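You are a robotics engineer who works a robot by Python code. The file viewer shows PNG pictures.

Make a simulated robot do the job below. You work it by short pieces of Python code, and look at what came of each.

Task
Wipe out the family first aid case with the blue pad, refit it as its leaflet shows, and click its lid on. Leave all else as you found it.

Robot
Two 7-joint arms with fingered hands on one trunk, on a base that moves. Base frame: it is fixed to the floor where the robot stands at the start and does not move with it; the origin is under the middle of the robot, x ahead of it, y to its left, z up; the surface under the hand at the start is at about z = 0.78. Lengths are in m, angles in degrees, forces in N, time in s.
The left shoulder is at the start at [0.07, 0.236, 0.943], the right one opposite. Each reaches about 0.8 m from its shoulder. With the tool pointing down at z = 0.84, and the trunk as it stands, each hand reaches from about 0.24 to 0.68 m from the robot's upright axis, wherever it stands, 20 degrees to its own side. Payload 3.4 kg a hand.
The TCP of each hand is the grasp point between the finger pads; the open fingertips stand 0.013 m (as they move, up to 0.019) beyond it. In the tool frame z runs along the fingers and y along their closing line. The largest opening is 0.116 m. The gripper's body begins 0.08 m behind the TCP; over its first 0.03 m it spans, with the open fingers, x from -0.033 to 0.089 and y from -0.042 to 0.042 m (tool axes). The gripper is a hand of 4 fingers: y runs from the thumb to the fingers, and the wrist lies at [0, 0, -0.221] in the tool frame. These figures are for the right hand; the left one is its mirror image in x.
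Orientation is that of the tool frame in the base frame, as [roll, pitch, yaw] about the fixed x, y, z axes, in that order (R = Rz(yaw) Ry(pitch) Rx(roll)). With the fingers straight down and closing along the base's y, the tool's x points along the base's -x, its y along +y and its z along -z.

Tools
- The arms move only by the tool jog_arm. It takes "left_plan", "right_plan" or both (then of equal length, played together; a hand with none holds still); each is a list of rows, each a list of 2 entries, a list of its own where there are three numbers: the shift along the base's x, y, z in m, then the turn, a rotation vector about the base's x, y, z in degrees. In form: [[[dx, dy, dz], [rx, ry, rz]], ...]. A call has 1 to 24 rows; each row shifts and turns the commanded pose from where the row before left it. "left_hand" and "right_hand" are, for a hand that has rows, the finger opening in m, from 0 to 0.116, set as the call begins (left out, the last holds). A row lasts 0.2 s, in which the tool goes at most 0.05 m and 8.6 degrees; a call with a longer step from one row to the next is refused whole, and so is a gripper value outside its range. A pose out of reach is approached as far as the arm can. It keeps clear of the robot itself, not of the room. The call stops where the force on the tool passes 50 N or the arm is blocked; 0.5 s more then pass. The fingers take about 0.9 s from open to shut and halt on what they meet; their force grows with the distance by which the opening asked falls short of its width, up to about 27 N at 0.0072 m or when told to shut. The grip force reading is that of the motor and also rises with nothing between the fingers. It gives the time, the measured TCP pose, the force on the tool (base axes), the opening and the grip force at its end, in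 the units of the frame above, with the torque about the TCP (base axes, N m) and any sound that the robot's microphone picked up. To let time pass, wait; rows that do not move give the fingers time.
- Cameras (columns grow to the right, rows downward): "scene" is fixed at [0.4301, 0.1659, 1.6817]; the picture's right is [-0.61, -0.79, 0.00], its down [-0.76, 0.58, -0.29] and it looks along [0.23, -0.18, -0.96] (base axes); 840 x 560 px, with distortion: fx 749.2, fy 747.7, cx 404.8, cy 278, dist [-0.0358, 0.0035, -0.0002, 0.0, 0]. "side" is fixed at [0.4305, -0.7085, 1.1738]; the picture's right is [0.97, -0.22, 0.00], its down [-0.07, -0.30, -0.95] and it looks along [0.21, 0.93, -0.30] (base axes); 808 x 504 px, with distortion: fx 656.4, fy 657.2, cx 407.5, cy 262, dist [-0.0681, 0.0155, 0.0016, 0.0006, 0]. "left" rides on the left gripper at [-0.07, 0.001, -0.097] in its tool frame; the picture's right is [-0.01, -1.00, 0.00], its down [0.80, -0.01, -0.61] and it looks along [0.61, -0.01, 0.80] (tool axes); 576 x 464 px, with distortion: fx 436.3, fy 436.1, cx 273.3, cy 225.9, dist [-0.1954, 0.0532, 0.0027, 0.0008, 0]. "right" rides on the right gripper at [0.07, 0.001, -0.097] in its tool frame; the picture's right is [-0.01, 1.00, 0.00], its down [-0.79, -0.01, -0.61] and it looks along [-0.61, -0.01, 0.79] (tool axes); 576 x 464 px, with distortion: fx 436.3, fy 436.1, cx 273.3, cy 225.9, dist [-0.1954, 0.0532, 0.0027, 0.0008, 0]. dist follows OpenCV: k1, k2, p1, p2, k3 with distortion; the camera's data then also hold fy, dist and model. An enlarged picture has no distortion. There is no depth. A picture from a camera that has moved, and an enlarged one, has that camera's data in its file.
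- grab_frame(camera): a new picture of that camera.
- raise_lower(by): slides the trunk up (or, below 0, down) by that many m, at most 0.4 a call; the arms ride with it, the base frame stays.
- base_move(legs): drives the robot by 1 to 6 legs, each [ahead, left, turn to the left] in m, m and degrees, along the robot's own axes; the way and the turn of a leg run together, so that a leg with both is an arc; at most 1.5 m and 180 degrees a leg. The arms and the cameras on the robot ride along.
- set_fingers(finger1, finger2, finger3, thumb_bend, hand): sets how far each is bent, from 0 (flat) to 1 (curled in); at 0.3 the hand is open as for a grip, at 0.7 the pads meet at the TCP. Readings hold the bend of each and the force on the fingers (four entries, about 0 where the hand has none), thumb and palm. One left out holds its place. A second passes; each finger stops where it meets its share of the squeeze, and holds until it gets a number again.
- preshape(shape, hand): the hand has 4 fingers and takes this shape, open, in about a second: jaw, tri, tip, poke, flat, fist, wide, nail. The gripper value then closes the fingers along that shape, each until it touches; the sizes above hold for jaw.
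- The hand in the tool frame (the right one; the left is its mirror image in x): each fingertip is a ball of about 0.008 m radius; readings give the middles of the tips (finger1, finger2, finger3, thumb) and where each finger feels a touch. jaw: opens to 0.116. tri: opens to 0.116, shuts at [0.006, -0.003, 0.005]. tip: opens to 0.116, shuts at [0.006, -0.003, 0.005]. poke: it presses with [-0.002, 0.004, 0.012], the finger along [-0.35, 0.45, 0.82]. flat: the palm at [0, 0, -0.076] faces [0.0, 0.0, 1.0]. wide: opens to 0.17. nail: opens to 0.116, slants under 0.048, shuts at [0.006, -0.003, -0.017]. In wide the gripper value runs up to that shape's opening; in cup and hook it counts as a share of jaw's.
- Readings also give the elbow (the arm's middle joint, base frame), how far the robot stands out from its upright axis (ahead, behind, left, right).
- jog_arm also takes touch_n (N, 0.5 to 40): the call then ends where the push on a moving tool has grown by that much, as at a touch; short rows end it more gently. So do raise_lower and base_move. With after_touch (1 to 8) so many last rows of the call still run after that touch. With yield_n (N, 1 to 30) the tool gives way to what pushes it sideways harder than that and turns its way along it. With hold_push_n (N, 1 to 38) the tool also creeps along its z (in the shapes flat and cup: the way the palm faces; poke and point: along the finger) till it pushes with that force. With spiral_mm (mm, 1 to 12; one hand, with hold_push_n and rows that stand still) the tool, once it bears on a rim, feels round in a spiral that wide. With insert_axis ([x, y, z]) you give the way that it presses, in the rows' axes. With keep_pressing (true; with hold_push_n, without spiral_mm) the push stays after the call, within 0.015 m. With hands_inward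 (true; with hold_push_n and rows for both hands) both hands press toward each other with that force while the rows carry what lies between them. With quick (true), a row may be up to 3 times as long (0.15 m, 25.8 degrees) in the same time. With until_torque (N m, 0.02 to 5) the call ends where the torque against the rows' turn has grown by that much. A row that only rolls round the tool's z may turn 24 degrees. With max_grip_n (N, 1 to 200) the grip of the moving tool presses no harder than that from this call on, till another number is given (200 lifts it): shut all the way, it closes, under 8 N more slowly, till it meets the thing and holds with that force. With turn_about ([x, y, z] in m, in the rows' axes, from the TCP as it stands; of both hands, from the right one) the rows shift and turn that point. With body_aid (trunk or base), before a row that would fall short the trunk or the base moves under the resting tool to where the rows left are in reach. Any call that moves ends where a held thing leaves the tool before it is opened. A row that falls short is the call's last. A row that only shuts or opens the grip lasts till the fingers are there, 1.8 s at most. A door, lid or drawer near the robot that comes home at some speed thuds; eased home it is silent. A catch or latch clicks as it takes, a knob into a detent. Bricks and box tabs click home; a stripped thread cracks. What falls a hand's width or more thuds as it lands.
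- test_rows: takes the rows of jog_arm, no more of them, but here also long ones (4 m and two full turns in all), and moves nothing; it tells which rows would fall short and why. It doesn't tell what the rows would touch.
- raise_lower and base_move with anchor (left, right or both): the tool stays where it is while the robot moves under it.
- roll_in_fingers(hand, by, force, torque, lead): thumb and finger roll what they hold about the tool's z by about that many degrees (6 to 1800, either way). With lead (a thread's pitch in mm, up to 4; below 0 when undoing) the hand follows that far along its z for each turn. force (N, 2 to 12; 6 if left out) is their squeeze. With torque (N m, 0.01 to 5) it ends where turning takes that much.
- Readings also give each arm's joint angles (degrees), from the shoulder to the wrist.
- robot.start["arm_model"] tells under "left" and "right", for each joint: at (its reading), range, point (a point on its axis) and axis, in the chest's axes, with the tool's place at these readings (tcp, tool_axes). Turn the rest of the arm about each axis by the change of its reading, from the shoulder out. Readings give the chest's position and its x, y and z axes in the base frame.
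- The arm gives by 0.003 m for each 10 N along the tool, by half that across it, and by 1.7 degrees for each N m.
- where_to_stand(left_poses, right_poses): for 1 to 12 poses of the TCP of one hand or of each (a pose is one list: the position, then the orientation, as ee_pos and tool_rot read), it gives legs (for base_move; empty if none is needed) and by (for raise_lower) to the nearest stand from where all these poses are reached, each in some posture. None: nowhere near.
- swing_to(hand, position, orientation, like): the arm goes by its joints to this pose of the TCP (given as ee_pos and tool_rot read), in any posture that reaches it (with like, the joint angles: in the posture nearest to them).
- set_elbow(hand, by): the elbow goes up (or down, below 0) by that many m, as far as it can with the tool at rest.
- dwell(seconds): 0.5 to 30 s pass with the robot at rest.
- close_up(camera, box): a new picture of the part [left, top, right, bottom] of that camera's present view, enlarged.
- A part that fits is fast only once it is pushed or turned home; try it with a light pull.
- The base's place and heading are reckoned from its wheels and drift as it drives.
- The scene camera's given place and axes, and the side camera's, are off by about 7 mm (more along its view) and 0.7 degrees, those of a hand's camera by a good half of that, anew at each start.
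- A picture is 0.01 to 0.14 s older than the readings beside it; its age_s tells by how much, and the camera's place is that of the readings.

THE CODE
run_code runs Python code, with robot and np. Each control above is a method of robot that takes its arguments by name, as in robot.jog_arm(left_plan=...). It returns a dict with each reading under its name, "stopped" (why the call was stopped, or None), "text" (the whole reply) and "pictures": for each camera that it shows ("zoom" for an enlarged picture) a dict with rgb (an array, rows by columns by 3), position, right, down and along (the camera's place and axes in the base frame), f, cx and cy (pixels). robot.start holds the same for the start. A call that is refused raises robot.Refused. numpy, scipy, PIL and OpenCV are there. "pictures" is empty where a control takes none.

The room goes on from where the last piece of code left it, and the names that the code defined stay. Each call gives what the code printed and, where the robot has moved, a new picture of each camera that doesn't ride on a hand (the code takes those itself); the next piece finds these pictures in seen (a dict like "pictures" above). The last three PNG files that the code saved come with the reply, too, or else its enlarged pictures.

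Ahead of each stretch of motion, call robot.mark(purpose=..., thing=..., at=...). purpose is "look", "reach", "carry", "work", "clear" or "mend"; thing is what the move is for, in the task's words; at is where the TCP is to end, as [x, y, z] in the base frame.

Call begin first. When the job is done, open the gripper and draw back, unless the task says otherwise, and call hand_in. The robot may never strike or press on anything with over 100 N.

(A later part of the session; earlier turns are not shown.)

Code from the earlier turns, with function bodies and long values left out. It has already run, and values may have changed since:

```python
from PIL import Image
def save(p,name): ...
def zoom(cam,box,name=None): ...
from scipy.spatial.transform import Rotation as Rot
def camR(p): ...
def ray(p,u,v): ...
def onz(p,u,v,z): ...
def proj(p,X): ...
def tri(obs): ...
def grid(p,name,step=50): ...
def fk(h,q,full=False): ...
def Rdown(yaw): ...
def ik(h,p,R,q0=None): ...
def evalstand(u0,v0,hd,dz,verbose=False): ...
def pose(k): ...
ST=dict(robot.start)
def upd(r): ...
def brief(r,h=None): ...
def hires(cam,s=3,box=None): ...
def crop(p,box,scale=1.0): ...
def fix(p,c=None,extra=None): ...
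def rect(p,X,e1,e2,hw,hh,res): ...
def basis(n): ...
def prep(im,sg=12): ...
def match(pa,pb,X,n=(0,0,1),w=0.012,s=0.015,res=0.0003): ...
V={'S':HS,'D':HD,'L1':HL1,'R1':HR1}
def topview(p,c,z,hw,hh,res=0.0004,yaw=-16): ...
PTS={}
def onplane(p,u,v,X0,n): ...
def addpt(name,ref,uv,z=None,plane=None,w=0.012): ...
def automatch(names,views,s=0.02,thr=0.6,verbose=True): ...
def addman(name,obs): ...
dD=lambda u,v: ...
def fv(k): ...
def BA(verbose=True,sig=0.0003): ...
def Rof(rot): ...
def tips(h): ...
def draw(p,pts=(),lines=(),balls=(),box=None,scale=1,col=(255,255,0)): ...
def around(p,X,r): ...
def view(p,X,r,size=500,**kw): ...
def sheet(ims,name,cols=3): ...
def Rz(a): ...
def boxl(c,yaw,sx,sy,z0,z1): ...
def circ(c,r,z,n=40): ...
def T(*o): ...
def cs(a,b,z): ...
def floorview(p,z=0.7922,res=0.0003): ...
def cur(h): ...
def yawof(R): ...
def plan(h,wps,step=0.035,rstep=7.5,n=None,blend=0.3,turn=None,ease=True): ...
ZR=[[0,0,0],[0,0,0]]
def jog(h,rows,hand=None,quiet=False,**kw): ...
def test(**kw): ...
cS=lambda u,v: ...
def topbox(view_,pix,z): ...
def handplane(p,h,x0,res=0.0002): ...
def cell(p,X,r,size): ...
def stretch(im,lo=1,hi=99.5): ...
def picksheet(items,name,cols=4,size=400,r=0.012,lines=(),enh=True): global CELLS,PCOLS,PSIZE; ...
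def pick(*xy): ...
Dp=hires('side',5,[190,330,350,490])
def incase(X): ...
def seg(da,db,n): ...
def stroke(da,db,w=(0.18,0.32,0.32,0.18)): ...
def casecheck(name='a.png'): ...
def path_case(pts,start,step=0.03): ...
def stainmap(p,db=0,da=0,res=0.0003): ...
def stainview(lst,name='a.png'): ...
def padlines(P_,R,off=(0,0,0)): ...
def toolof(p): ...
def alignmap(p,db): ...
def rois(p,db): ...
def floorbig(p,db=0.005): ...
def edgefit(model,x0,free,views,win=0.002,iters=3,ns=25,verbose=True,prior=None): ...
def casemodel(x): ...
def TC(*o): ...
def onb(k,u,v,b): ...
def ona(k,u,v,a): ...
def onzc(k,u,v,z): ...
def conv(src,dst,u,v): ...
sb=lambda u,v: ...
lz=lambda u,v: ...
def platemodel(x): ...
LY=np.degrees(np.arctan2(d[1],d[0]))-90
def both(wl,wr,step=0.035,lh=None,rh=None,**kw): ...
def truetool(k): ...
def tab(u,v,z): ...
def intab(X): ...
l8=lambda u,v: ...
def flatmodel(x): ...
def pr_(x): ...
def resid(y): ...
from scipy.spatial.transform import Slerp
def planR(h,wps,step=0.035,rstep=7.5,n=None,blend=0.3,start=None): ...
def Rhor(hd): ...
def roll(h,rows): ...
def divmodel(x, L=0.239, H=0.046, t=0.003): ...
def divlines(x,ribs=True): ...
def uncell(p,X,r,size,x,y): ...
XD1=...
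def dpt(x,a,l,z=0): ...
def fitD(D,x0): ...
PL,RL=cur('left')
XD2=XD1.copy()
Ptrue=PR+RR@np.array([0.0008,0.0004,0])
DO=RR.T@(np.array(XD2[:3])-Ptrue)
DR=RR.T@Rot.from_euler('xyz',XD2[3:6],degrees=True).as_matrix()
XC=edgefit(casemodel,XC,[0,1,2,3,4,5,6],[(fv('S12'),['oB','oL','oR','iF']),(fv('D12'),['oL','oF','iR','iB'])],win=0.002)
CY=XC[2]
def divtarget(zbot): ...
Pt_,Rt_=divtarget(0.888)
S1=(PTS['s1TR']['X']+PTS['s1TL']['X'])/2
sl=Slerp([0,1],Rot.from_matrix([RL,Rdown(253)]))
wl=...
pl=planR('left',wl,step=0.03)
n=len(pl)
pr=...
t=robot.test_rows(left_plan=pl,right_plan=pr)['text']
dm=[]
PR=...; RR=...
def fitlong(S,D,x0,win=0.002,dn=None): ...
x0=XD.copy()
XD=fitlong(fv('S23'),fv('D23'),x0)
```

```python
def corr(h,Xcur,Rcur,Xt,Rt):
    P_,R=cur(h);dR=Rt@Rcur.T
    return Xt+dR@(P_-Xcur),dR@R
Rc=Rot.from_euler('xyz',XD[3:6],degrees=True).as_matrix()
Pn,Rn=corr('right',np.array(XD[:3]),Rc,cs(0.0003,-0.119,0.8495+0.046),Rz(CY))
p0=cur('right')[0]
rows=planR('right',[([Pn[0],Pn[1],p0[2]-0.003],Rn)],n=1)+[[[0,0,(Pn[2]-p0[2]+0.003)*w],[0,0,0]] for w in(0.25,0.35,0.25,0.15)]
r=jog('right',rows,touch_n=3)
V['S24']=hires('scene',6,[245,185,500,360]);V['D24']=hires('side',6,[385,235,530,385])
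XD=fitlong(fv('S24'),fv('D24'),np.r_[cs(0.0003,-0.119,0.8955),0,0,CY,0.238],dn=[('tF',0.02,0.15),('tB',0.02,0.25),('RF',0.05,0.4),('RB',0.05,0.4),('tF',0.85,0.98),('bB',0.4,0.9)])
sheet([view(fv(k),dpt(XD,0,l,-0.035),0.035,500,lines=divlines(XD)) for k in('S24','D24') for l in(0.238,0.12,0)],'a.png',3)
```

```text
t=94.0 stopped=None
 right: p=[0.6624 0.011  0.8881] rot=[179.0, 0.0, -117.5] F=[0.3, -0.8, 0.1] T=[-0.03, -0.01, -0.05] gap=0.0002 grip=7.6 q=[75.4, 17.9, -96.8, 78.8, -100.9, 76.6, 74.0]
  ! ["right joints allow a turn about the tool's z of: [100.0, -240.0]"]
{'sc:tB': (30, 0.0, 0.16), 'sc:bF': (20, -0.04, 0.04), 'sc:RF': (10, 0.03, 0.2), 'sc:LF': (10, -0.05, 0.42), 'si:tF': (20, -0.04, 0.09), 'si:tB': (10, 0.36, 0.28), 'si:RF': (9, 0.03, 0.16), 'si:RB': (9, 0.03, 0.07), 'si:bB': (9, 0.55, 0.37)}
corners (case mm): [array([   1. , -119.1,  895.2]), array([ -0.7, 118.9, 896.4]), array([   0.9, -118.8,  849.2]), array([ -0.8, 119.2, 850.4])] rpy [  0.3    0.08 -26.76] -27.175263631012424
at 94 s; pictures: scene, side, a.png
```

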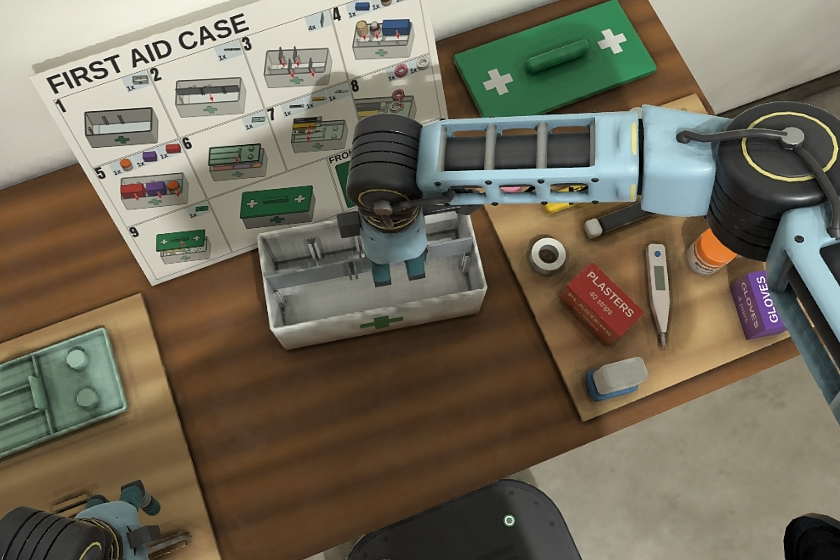

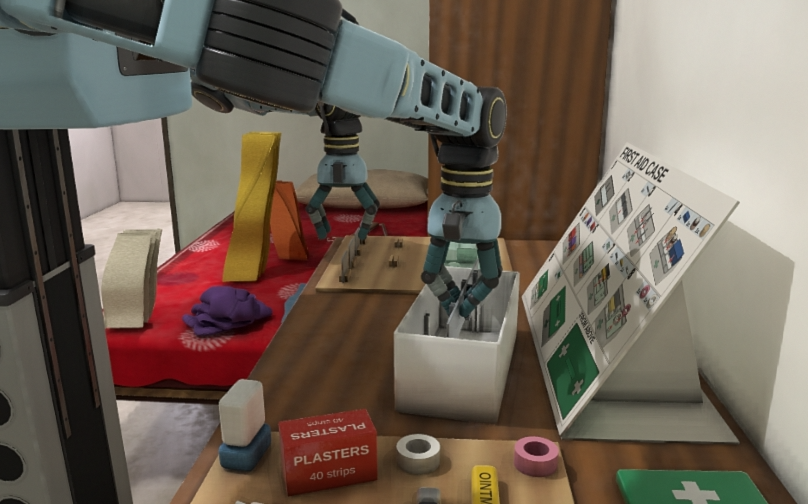

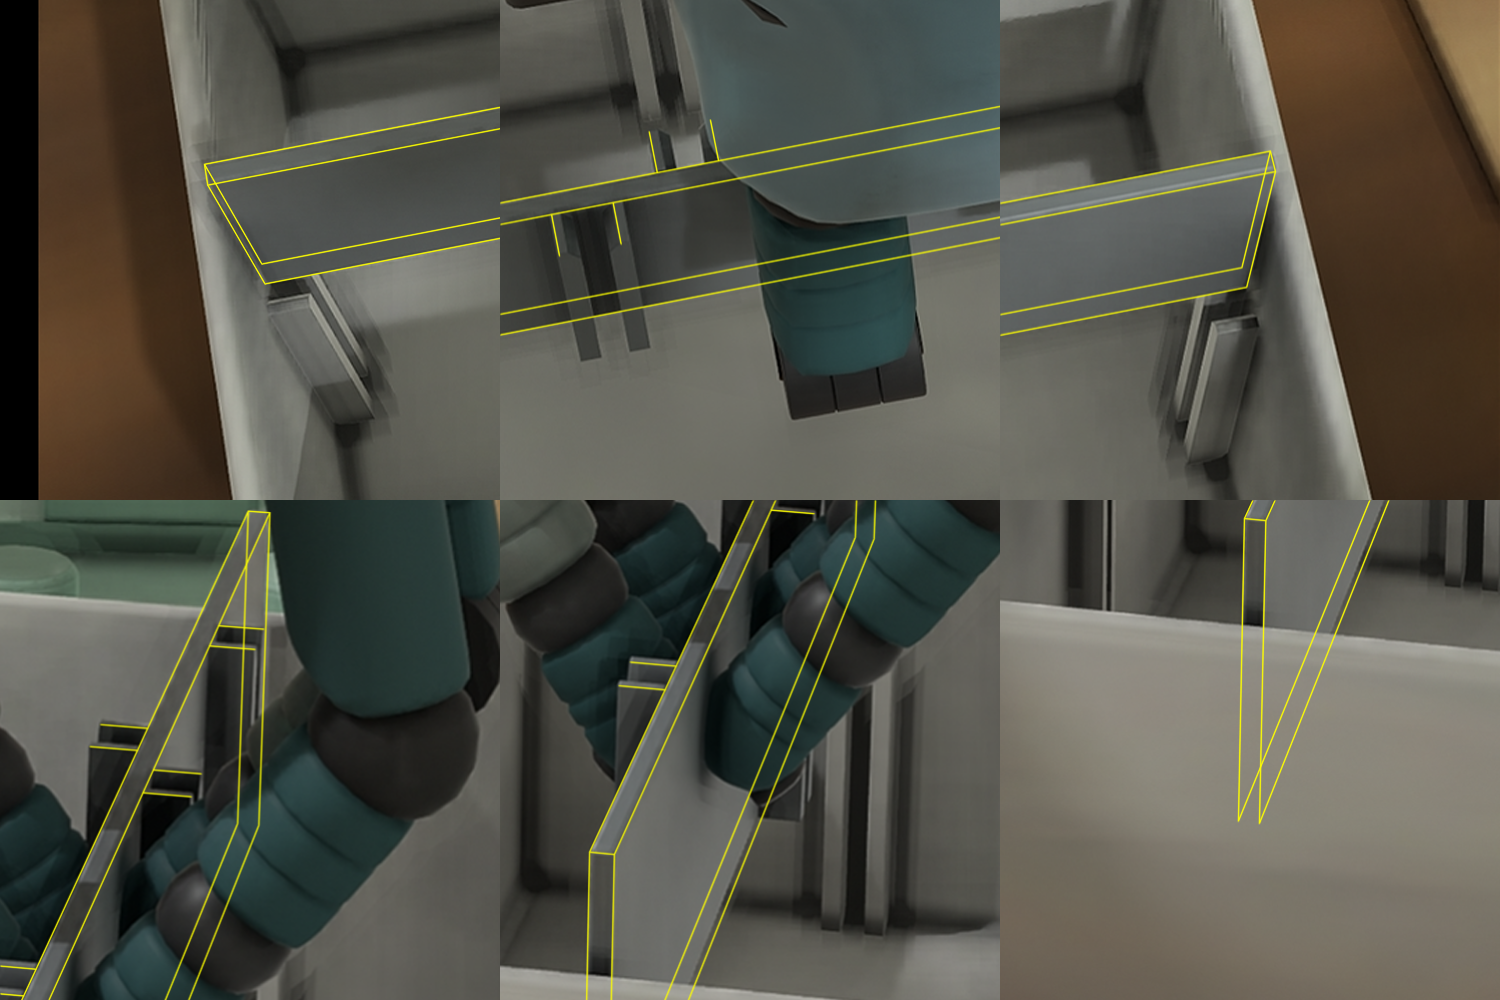

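```python
robot.mark(purpose='work',thing='long divider into the case slots',at=cs(0,-0.027,0.823).round(3).tolist())
rows=[[(Rz(CY)@np.array([0.0,0,-0.002])).tolist(),[0,0,-0.4]]]+[[[0,0,-0.005],[0,0,0]]]*13+[[[0,0,-0.003],[0,0,0]]]
r=jog('right',rows,touch_n=5);print(r['right_finger forces'],r['right_fingertips'])
V['S25']=hires('scene',6,[245,185,500,360]);V['D25']=hires('side',6,[385,235,530,385])
XD=np.r_[cs(0.0003,-0.119,0.8308),0,0,CY,0.238]
M=casemodel(XC);Lc=[list(M[k]) for k in M if k[0]!='b']
Image.fromarray(draw(fv('S25'),lines=divlines(XD)+Lc)).save('a.png');Image.fromarray(draw(fv('D25'),lines=divlines(XD)+Lc)).save('b.png')
```

```text
t=97.8 stopped=stopped in row 15 (right hand): the force on the tool changed by as much as was asked; the commanded pose now lies on the row's line, as far along as the tool got
 right: p=[0.6613 0.0118 0.8212] rot=[179.0, 0.0, -117.5] F=[-0.7, 0.4, 0.7] T=[-0.01, 0.02, 0.01] gap=0.0002 grip=7.0 q=[69.0, 13.9, -99.4, 69.4, -104.1, 70.0, 70.7]
  ! ["right joints allow a turn about the tool's z of: [100.0, -240.0]", "stopped in row 15 (right hand): the force on the tool changed by as much as was asked; the commanded pose now lies on the row's line, as far along as the tool got"]
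[7.4, 6.1, 5.7, 0.0, 6.1, 0.1] [[0.0185, 0.0076, 0.004], [-0.0186, 0.0084, 0.0041], [-0.0191, -0.0067, 0.0039], [0.0189, -0.0065, 0.0045]]
at 98 s; pictures: scene, side, a.png, b.png
```

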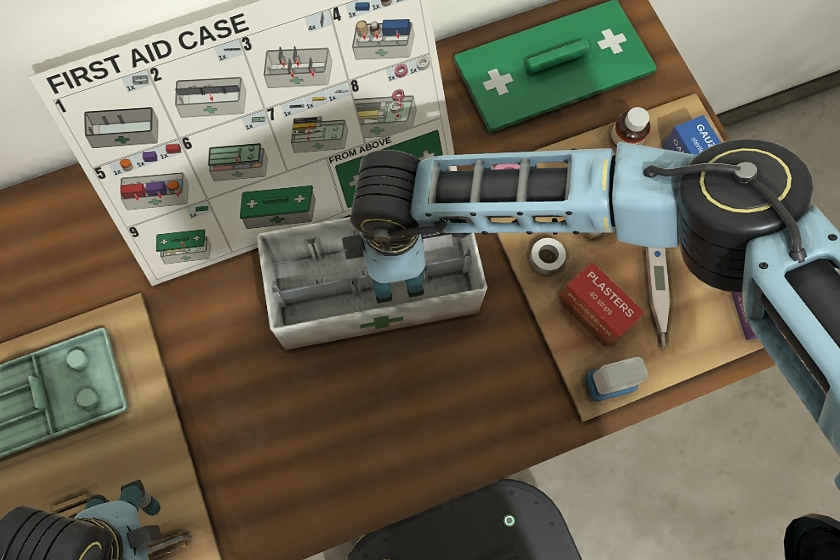

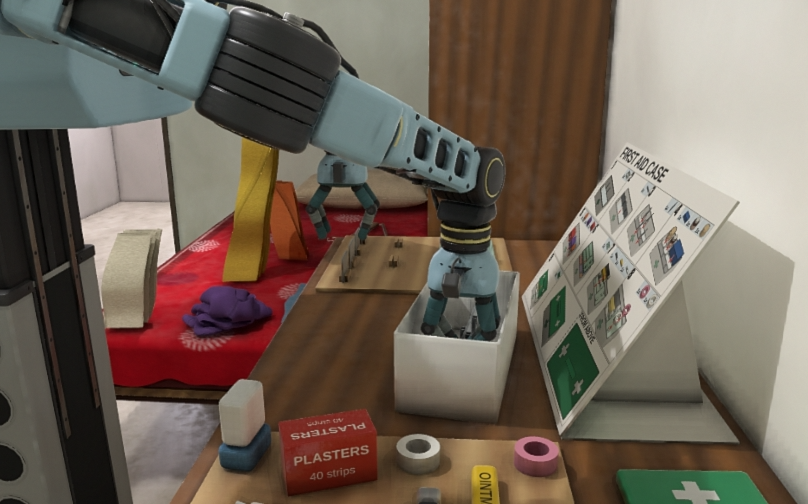

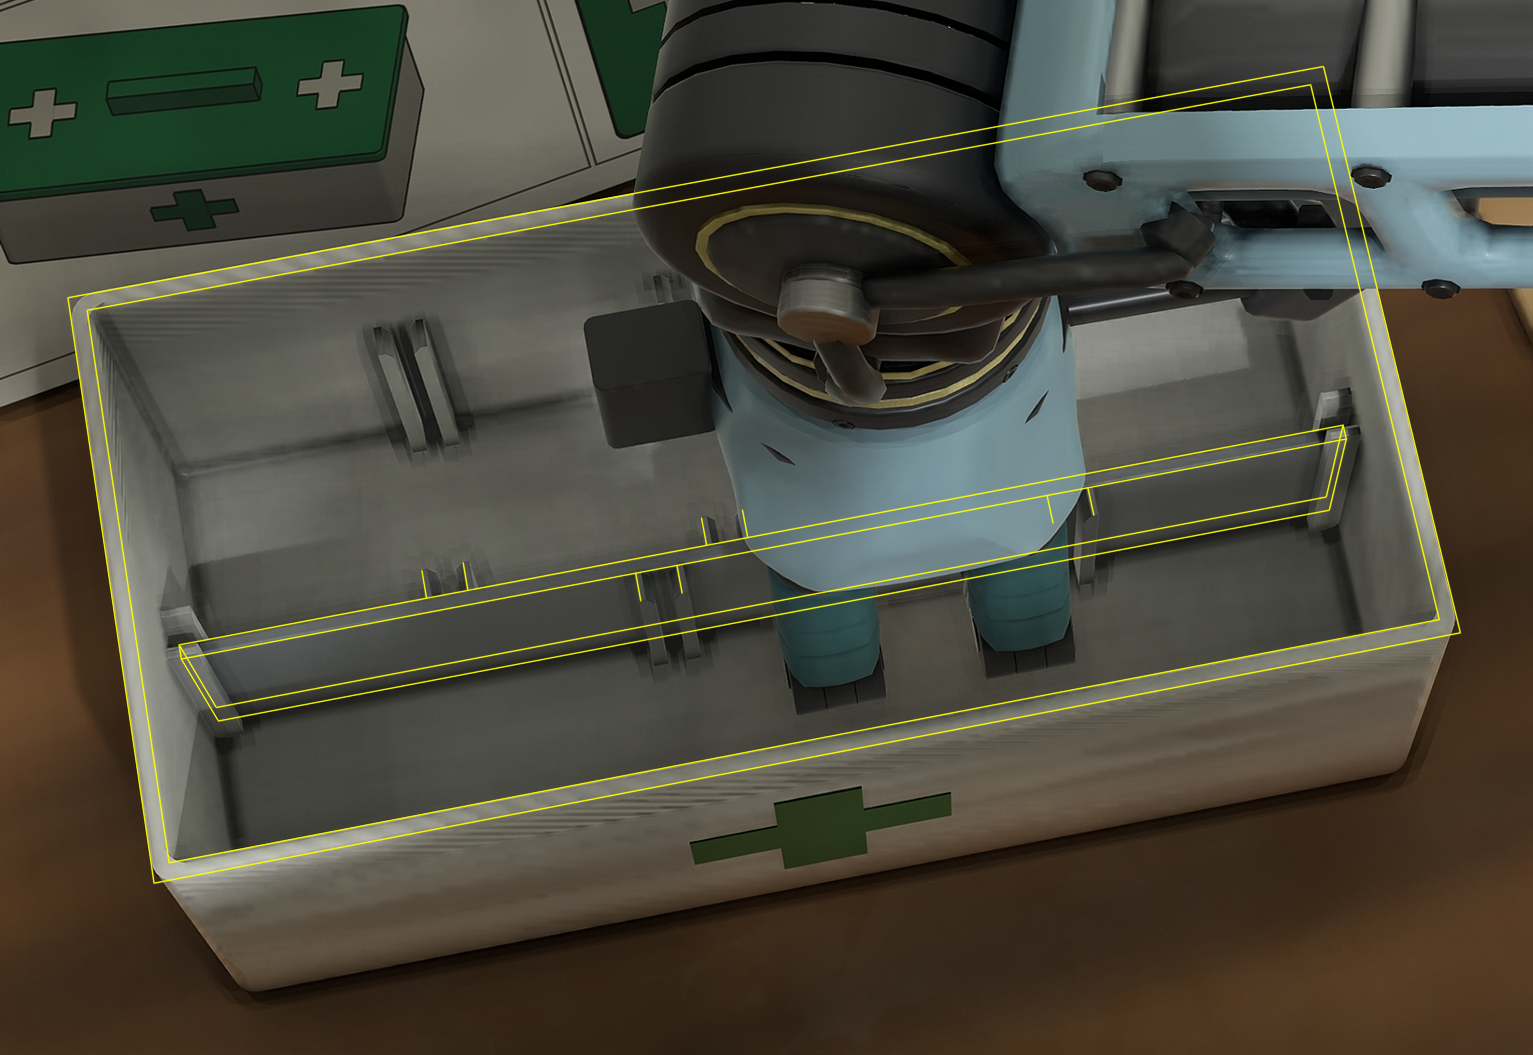

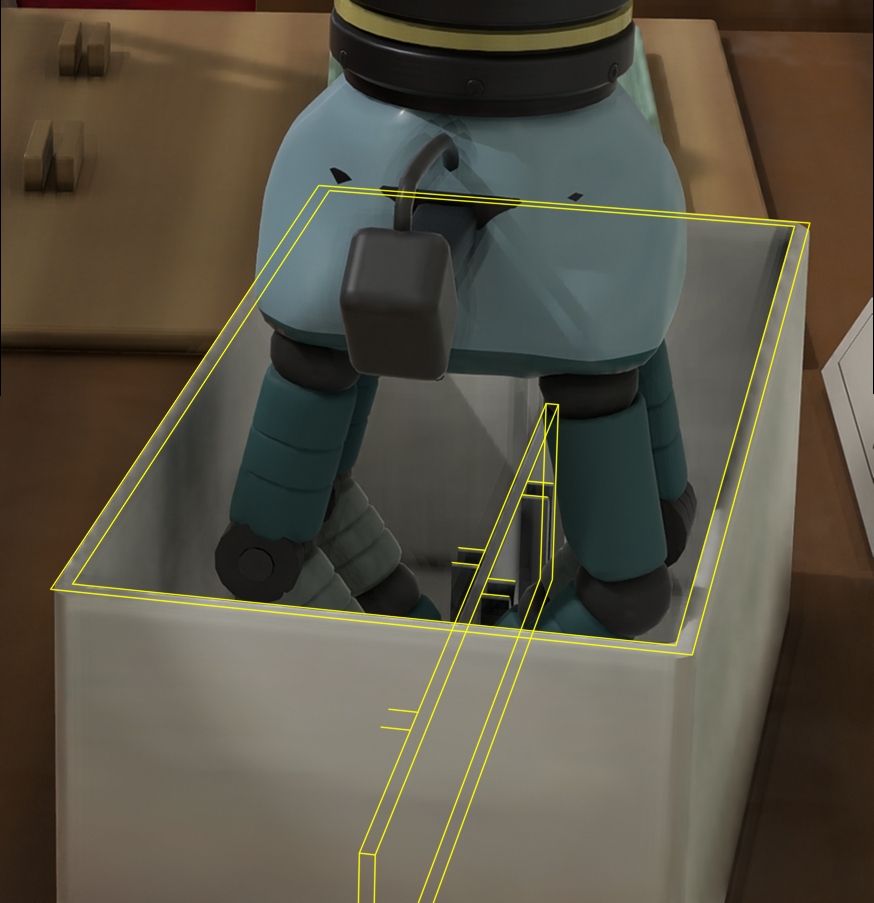

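```python
WAIT=tab(0.47,-0.04,0.95)
robot.mark(purpose='clear',thing='long divider',at=WAIT.round(3).tolist())
r=jog('right',[ZR,ZR],hand=0.012)
p0=cur('right')[0]
rows=plan('right',[(p0+[0,0,0.11],None),(WAIT,254)],step=0.04)
r=jog('right',rows)
r=upd(robot.preshape(shape='tip',hand='right'));print(r['right_fingertips'],r['right_bend'],r['right_finger_gap'])
D26=hires('side',4,[220,130,422,330]);R26=robot.grab_frame(camera='right')['pictures']['right']
save(D26,'a.png');save(R26,'b.png')
V['L26']=hires('left',2);save(crop(V['L26'],[0,0,1344,1086],0.7),'c.png')
```

```text
t=98.9 stopped=None
 right: p=[0.6617 0.0103 0.8219] rot=[179.1, 0.0, -117.5] F=[0.8, -0.5, 0.9] T=[0.01, 0.01, 0.0] gap=0.0121 grip=0.0 q=[68.9, 14.1, -99.5, 69.6, -104.1, 69.9, 70.8]
  ! ["right joints allow a turn about the tool's z of: [100.0, -240.0]"]
t=102.4 stopped=None
 right: p=[ 0.4422 -0.1656  0.9501] rot=[180.0, 0.1, -106.7] F=[0.1, -0.1, -0.3] T=[-0.03, -0.01, 0.02] gap=0.0122 grip=0.0 q=[77.8, 82.1, -96.9, 136.0, -105.1, 78.0, 55.8]
  ! ["right joints allow a turn about the tool's z of: [110.0, -220.0]"]
[[0.0192, 0.0652, 0.0045], [-0.0186, 0.064, 0.0047], [-0.0192, -0.0639, 0.0046], [0.0195, -0.0651, 0.0042]] [0.31, 0.31, 0.31, 0.31] 0.1145
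at 103 s; pictures: scene, side, a.png, b.png, c.png
```

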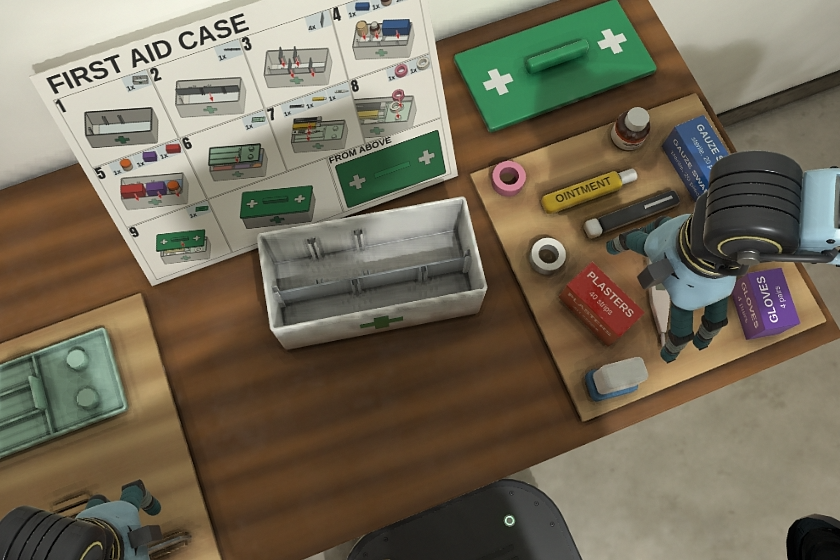

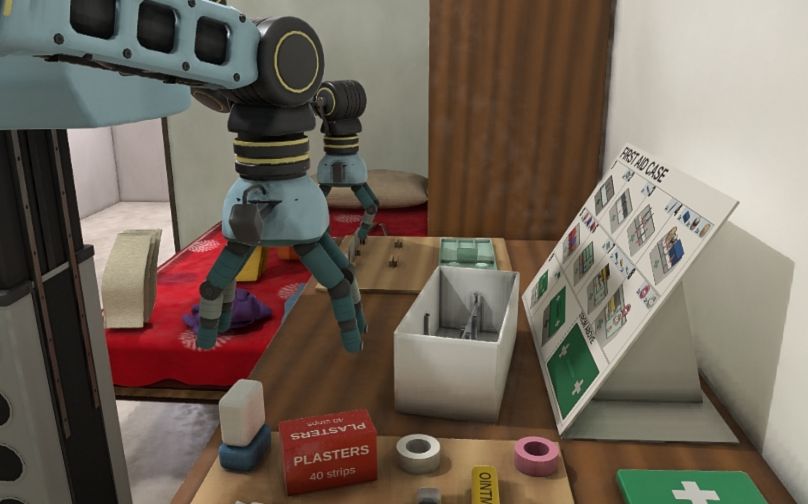

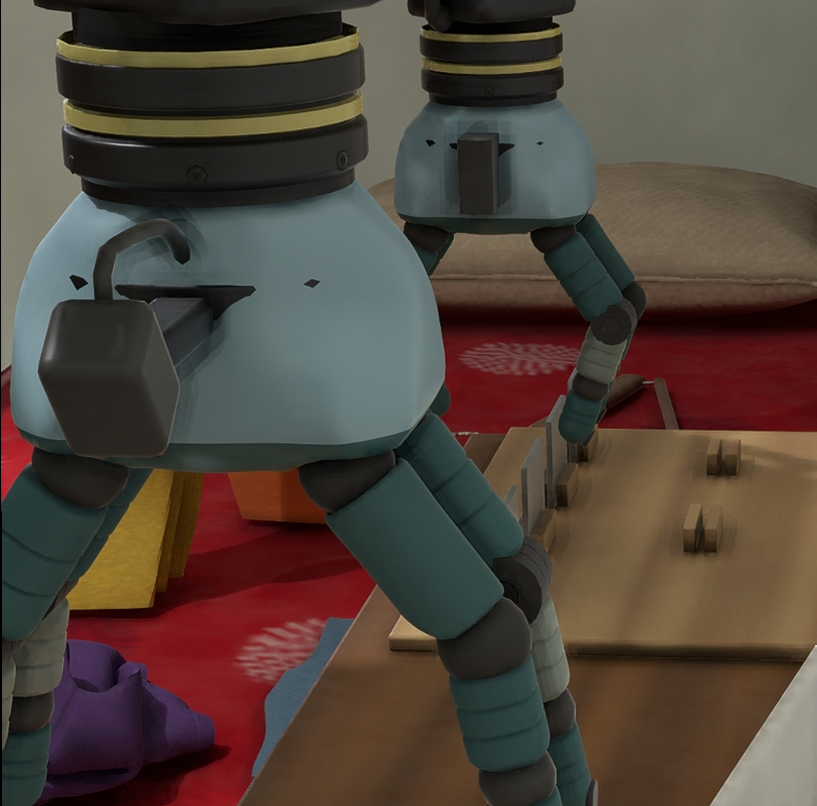

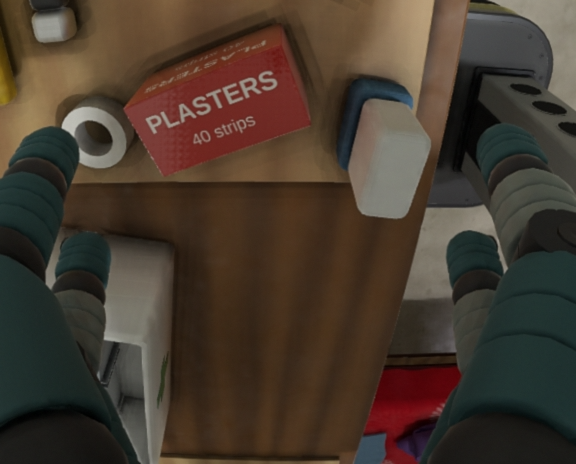

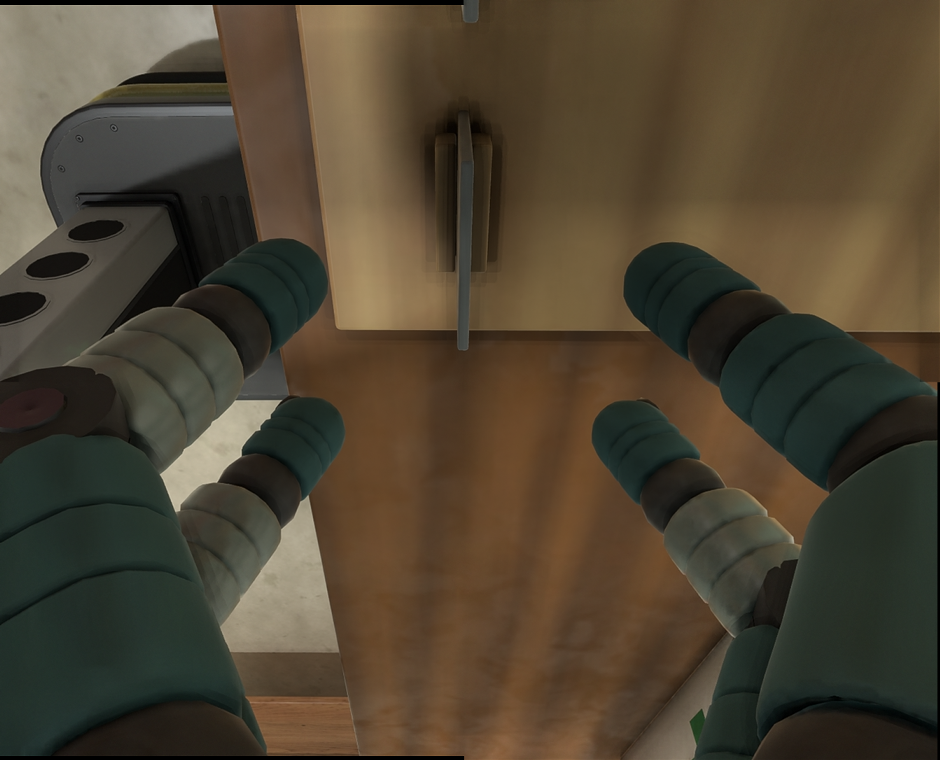

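```python
SL=0.052
def fitshort_hand(p,x0,free=(0,1,5),win=0.0025,names=None,prior=None):
    x=np.array(x0,float)
    x=edgefit(divmodel,x,list(free),[(p,names or ['tF','tB',('tR',0.3,0.7)])],win=win,iters=3,ns=10,prior=prior)
    return x
d=PTS['s1TL']['X']-PTS['s1TR']['X'];print(np.linalg.norm(d))
x0=np.r_[PTS['s1TR']['X'][:2],0.8345,0,0,LY,SL]
xs=fitshort_hand(fv('L26'),x0,win=0.0015);print(x0,xs)
sheet([view(fv('L26'),dpt(xs,0,SL/2,-0.01),0.035,700,lines=divlines(xs,False)),view(fv('S12b'),dpt(xs,0,SL/2,-0.01),0.035,700,lines=divlines(x0,False))],'a.png',2)
```

```text
0.05220923981111161
{'le:tF': (10, 0.33, 0.29), 'le:tB': (10, -0.18, 0.15), 'le:tR': (10, 0.02, 0.02)}
[  0.5655   0.3833   0.8345   0.       0.     -17.2041   0.052 ] [  0.5653   0.3833   0.8345   0.       0.     -16.7804   0.052 ]
at 103 s; pictures: a.png
```

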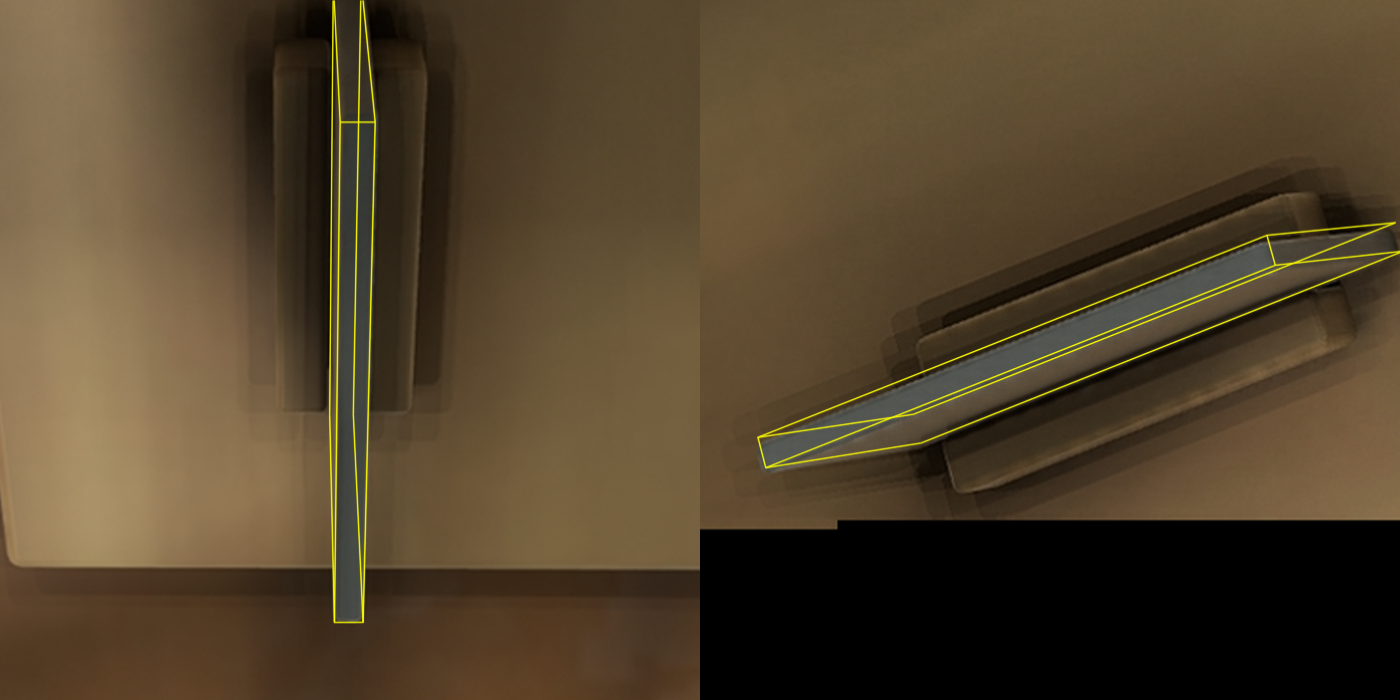

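```python
def graspshort(xs,side):
    # side +1: back slot (hand offset toward +x tool), -1: front slot
    g=dpt(xs,0,SL/2-side*0.003,-0.0065)
    robot.mark(purpose='reach',thing='short divider',at=g.round(3).tolist())
    r=jog('left',plan('left',[(g+[0,0,0.02],xs[5]+270),(g,xs[5]+270)],step=0.02),hand=0.014)
    print('target',g)
    r=jog('left',[ZR,ZR],hand=0.0,max_grip_n=7);print(r['left_fingertips'],r['left_finger forces'])
    p=hires('left',2,[150,0,438,232]);P_,R=cur('left')
    x=fitshort_hand(fix(p),xs,win=0.002,names=[('tF',0.3,0.95),('tB',0.3,0.95),('tR',0.3,0.7)])
    print('in tool mm: R end',(R.T@(dpt(x,0,0)-P_)*1000).round(1),'L end',(R.T@(dpt(x,0,SL)-P_)*1000).round(1))
    return p,x
xs[5]=-17.0
p,x=graspshort(xs,+1)
Lp=hires('left',2)
sheet([view(fix(Lp),cur('left')[0],0.04,760,lines=divlines(x,False))],'a.png',1)
```

```text
t=105.5 stopped=None
 left: p=[0.5722 0.4069 0.8275] rot=[179.9, -0.1, -107.3] F=[-0.8, 0.8, 0.4] T=[-0.01, -0.02, 0.0] gap=0.0146 grip=0.1 q=[-25.6, 56.8, -7.6, 126.9, -136.0, 82.7, 33.4]
  ! ["left joints allow a turn about the tool's z of: [220.0, -170.0]"]
target [0.572  0.4053 0.828 ]
t=106.9 stopped=None
 left: p=[0.5722 0.4071 0.8275] rot=[179.9, -0.1, -107.3] F=[0.4, 0.0, 0.7] T=[0.01, 0.02, 0.0] gap=0.0015 grip=7.2 q=[-25.6, 56.8, -7.6, 126.9, -136.0, 82.7, 33.4]
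  ! ["left joints allow a turn about the tool's z of: [220.0, -170.0]"]
[[-0.0199, 0.0069, 0.0036], [0.0191, 0.0075, 0.0034], [0.0186, -0.0085, 0.0047], [-0.0191, -0.0067, 0.0035]] [6.6, 5.7, 5.5, 0.1, 6.5, 0.0]
{}
in tool mm: R end [-137.7    0.3   -7.2] L end [-189.7    0.7   -7.3]
at 107 s; pictures: scene, side, a.png
```

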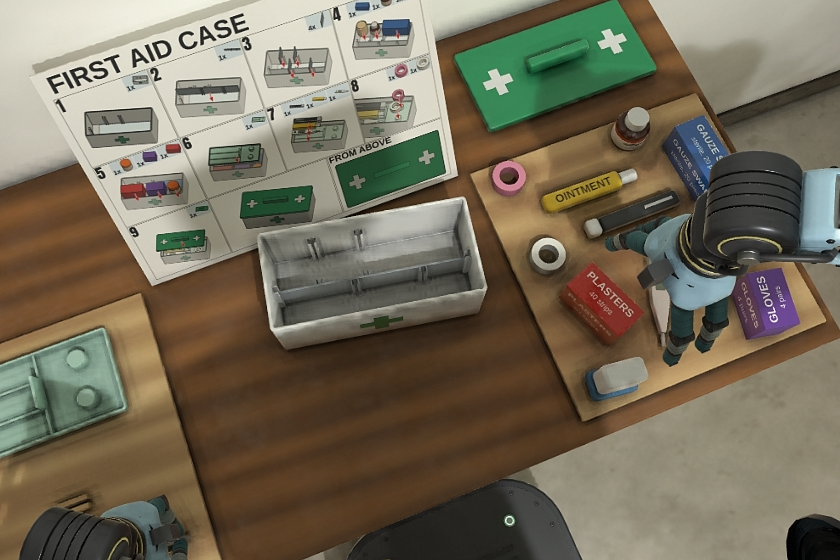

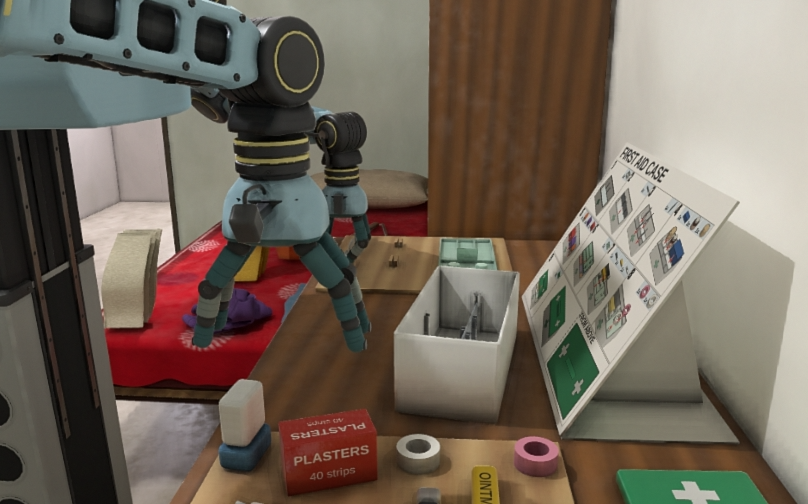

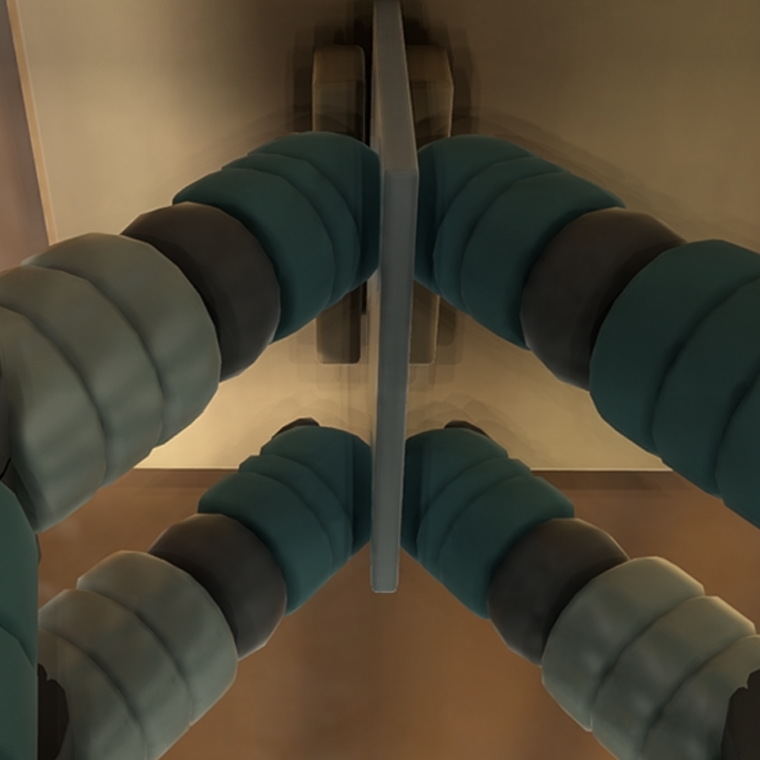

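```python
def inhand_short(Lp,guess_tool=None,side=1,win=0.002):
    P_,R=toolof(Lp)
    xr=0.026-side*0.003 if guess_tool is None else guess_tool
    o=P_+R@np.array([xr,0,-0.0068]);Rd=R@np.array([[0,-1,0],[-1,0,0],[0,0,-1.]])
    x0=np.r_[o,Rot.from_matrix(Rd).as_euler('xyz',degrees=True),SL]
    x=edgefit(divmodel,x0,[0,1,2,4,5],[(fix(Lp),['tF','tB',('tR',0.3,0.7),('tL',0.3,0.7),('LF',0.05,0.9),('LB',0.05,0.9),('bL',0.3,0.7)])],win=win,iters=4,ns=8,prior=[.003,.003,.002,1,3,3,1])
    print('in tool mm:',[(R.T@(dpt(x,0,l,z)-P_)*1000).round(1) for z in(0,-0.046) for l in(0,SL)])
    return x
x=inhand_short(Lp,0.0245)
sheet([view(fix(Lp),cur('left')[0]+[0,0,0.0],0.05,760,lines=divlines(x,False))],'a.png',1)
SLOT={'b1':(1,0.0647),'b2':(1,0.0077),'f1':(-1,0.0227),'f2':(-1,-0.0615)}
SY=CY+180
def carryrows(side,b,zend=0.8895):
    p0=cur('left')[0];tg=cs(side*0.0225,b,zend)
    mid=tab(0.53,0.43,0.935) if intab(p0)[1]<0.6 else tab(0.52,0.52,0.925)
    return plan('left',[(p0+[0,0,0.012],None),(p0+[0.008,-0.003,0.045],None),(mid,215),(tg+[0,0,0.94-zend],SY),(tg,SY)],step=0.04,rstep=8.2),tg
rows,tg=carryrows(*SLOT['b1']);print(len(rows));test(left_plan=rows+[[[0,0,-0.035],[0,0,0]]])
for P_,R in roll('left',rows): print(intab(P_).round(3),incase(P_).round(3),round(yawof(R)))
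```

```text
Traceback (most recent call last):
  File "code74", line 10, in <module>
    x=inhand_short(Lp,0.0245)
  File "code74", line 7, in inhand_short
    x=edgefit(divmodel,x0,[0,1,2,4,5],[(fix(Lp),['tF','tB',('tR',0.3,0.7),('tL',0.3,0.7),('LF',0.05,0.9),('LB',0.05,0.9),('bL',0.3,0.7)])],win=win,iters=4,ns=8,prior=[.003,.003,.002,1,3,3,1])
  File "code44", line 12, in edgefit
    A,B=M[nm]
        ~^^^^
KeyError: 'bL'
at 107 s; pictures: none, as the robot has not moved
```

```python
_dm=divmodel
def divmodel(x):
    M=_dm(x);M['bL']=(M['bF'][1],M['bB'][1]);M['bR']=(M['bF'][0],M['bB'][0]);return M
x=inhand_short(Lp,0.0245)
sheet([view(fix(Lp),cur('left')[0]+[0,0,0.0],0.05,760,lines=divlines(x,False))],'a.png',1)
SLOT={'b1':(1,0.0647),'b2':(1,0.0077),'f1':(-1,0.0227),'f2':(-1,-0.0615)}
SY=CY+180
def carryrows(side,b,zend=0.8895):
    p0=cur('left')[0];tg=cs(side*0.0225,b,zend)
    mid=tab(0.53,0.43,0.935) if intab(p0)[1]<0.6 else tab(0.52,0.52,0.925)
    return plan('left',[(p0+[0,0,0.022],None),(p0+[0.008,-0.003,0.05],None),(mid,215),(tg+[0,0,0.94-zend],SY),(tg,SY)],step=0.04,rstep=8.2),tg
rows,tg=carryrows(*SLOT['b1']);print(len(rows));test(left_plan=rows+[[[0,0,-0.035],[0,0,0]]])
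for P_,R in roll('left',rows): print(intab(P_).round(3),incase(P_).round(3),round(yawof(R)))
```

```text
{'le:tF': (8, 0.15, 0.22), 'le:tB': (8, -0.11, 0.09), 'le:tR': (8, -0.02, 0.0), 'le:tL': (8, 0.25, 0.22), 'le:LF': (8, 0.4, 0.2), 'le:LB': (8, -0.14, 0.01), 'le:bL': (8, -0.35, 0.21)}
in tool mm: [array([24.2, -0.9, -7.6]), array([-27.8,  -0.6,  -7.6]), array([24.2, -1.2, 38.4]), array([-27.8,  -0.9,  38.4])]
16
every row is in reach
left fingertips at the last pose, as now bent (base frame): [[0.743, 0.078, 0.85], [0.709, 0.096, 0.85], [0.702, 0.082, 0.85], [0.737, 0.066, 0.85]]
[0.439 0.549 0.851] [-0.26   0.285  0.851] -107
[0.452 0.54  0.882] [-0.245  0.278  0.882] -110
[0.47  0.515 0.894] [-0.223  0.257  0.894] -118
[0.487 0.49  0.906] [-0.201  0.236  0.906] -126
[0.505 0.466 0.918] [-0.179  0.216  0.918] -134
[0.523 0.442 0.928] [-0.157  0.195  0.928] -142
[0.54  0.42  0.934] [-0.135  0.178  0.934] -149
[0.558 0.4   0.936] [-0.113  0.162  0.936] -157
[0.577 0.381 0.937] [-0.092  0.146  0.937] -165
[0.595 0.361 0.937] [-0.07   0.131  0.937] -173
[0.613 0.342 0.938] [-0.049  0.115  0.938] 179
[0.631 0.323 0.939] [-0.027  0.1    0.939] 171
[0.649 0.304 0.939] [-0.006  0.085  0.939] 163
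[0.667 0.284 0.939] [0.016 0.069 0.939] 155
[0.673 0.279 0.905] [0.022 0.065 0.905] 153
[0.673 0.279 0.889] [0.022 0.065 0.889] 153
at 107 s; pictures: scene, side, a.png
```

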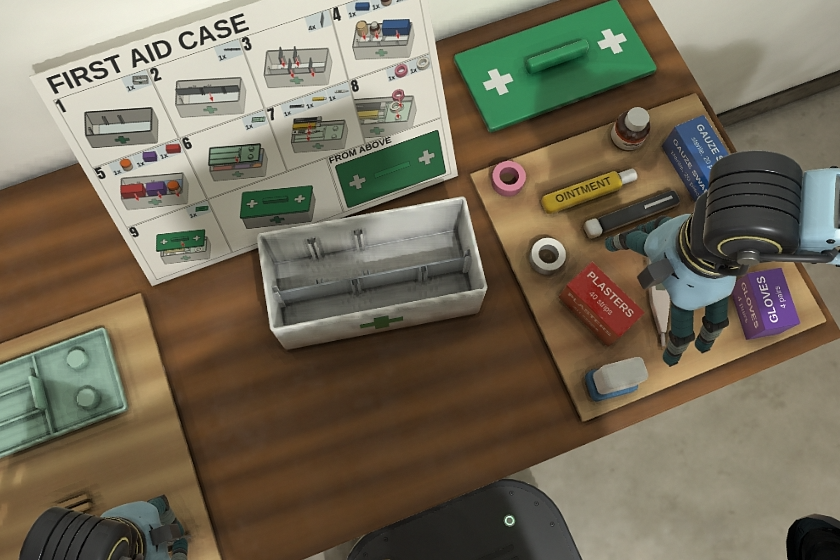

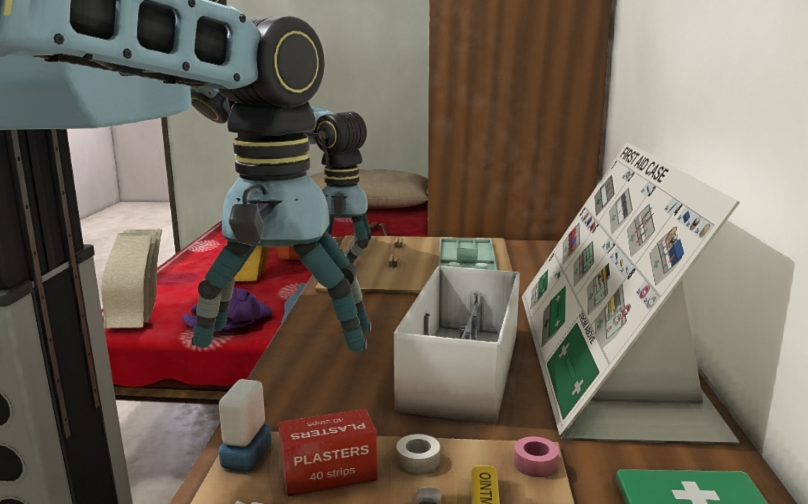

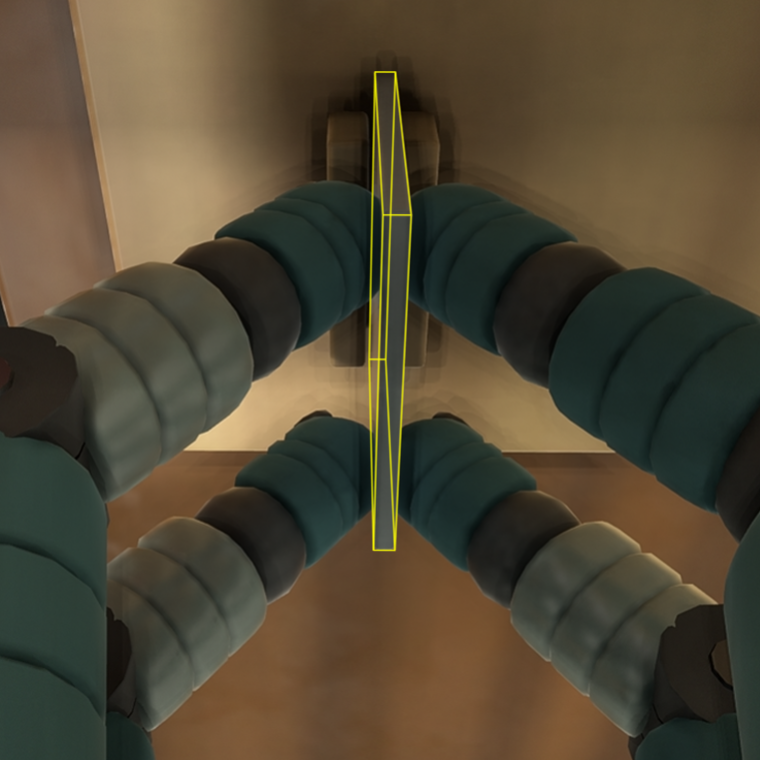

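```python
def carryshort(side,b,zend=0.8885):
    p0,R0=cur('left');tg=cs(side*0.0225,b,zend)
    robot.mark(purpose='carry',thing='short divider',at=cs(side*0.0255,b,0.857).round(3).tolist())
    pre=[[[0,0,0.006],[0,0,0]],[[0,0,0.014],[0,0,0]]]
    keep=ST['left_ee_pos'];ST['left_ee_pos']=p0+[0,0,0.02]
    mid=tab(0.53,0.43,0.935) if intab(p0)[1]<0.6 else tab(0.53,0.52,0.925)
    rows=pre+plan('left',[(p0+[0.006,-0.003,0.052],None),(mid,215),(tg+[0,0,0.94-zend],SY),(tg,SY)],step=0.04,rstep=8.2)
    ST['left_ee_pos']=keep
    t=robot.test_rows(left_plan=rows)['text']
    if not t.startswith('every'): print(t[:400]);return None
    r=jog('left',rows);print(r['left_finger forces'],incase(cur('left')[0]));return r
def lookshort(side,b,xr):
    global Lp,Sp,Dp
    Lp=hires('left',2);c=proj(fv('S'),cs(side*0.028,b,0.86));u,v=(c-[V['S']['cx'],V['S']['cy']])/4+[404.8,278]
    Sp=hires('scene',6,[int(u-70),int(v-46),int(u+70),int(v+47)]);Dp=hires('side',6,[390,255,524,339])
    x=inhand_short(Lp,xr)
    print('hand-cam corners (case mm):',[(incase(dpt(x,0,l,z))*1000).round(1) for z in(0,-0.046) for l in(0,SL)])
    return x
def ribl(side,b):
    L=[]
    for db in(-0.0048,0.0048):
        for a0,a1,z in((0.0557,0.0497,0.8453),(0.0003*side+0.0015,0.0003*side+0.0075,0.8308)):
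            L.append([cs(side*a0,b+db,z),cs(side*a1,b+db,z),cs(side*a1,b+db,0.7848)])
    return L
def showshort(x,side,b):
    c=dpt(x,0,SL/2,-0.035);Ls=divlines(x,False)+ribl(side,b)
    sheet([view(fix(p),c,0.045,520,lines=Ls) for p in(Lp,Sp,Dp)]+[view(fix(p),c,0.045,520) for p in(Lp,Sp,Dp)],'a.png',3)
side,b=SLOT['b1']
r=carryshort(side,b)
x=lookshort(side,b,0.0242);showshort(x,side,b)
```

```text
t=111.1 stopped=None
 left: p=[0.723  0.0797 0.889 ] rot=[-179.9, 0.1, 152.9] F=[-0.6, 0.0, -0.1] T=[0.01, -0.03, -0.03] gap=0.0015 grip=7.0 q=[59.3, 10.8, -69.2, 66.8, -123.1, 89.7, -50.2]
  ! ["left joints allow a turn about the tool's z of: [120.0, -240.0]"]
[6.4, 5.5, 5.5, 0.0, 6.4, 0.0] [0.023  0.0621 0.889 ]
{'le:tF': (8, 0.02, 0.1), 'le:tB': (8, -0.08, 0.13), 'le:tR': (8, -0.06, 0.02), 'le:tL': (8, 0.6, 0.0), 'le:LF': (6, 0.32, 0.29), 'le:LB': (6, -0.2, 0.16), 'le:bL': (8, -0.15, 0.0)}
in tool mm: [array([24.3, -1.8, -6.9]), array([-27.7,  -1.3,  -6.9]), array([24.2, -2.7, 39.1]), array([-27.7,  -2.2,  39.1])]
hand-cam corners (case mm): [array([ -1.2,  60.3, 895.8]), array([ 50.7,  60.9, 895.9]), array([ -1.2,  59.3, 849.8]), array([ 50.8,  59.9, 849.9])]
at 111 s; pictures: scene, side, a.png
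```

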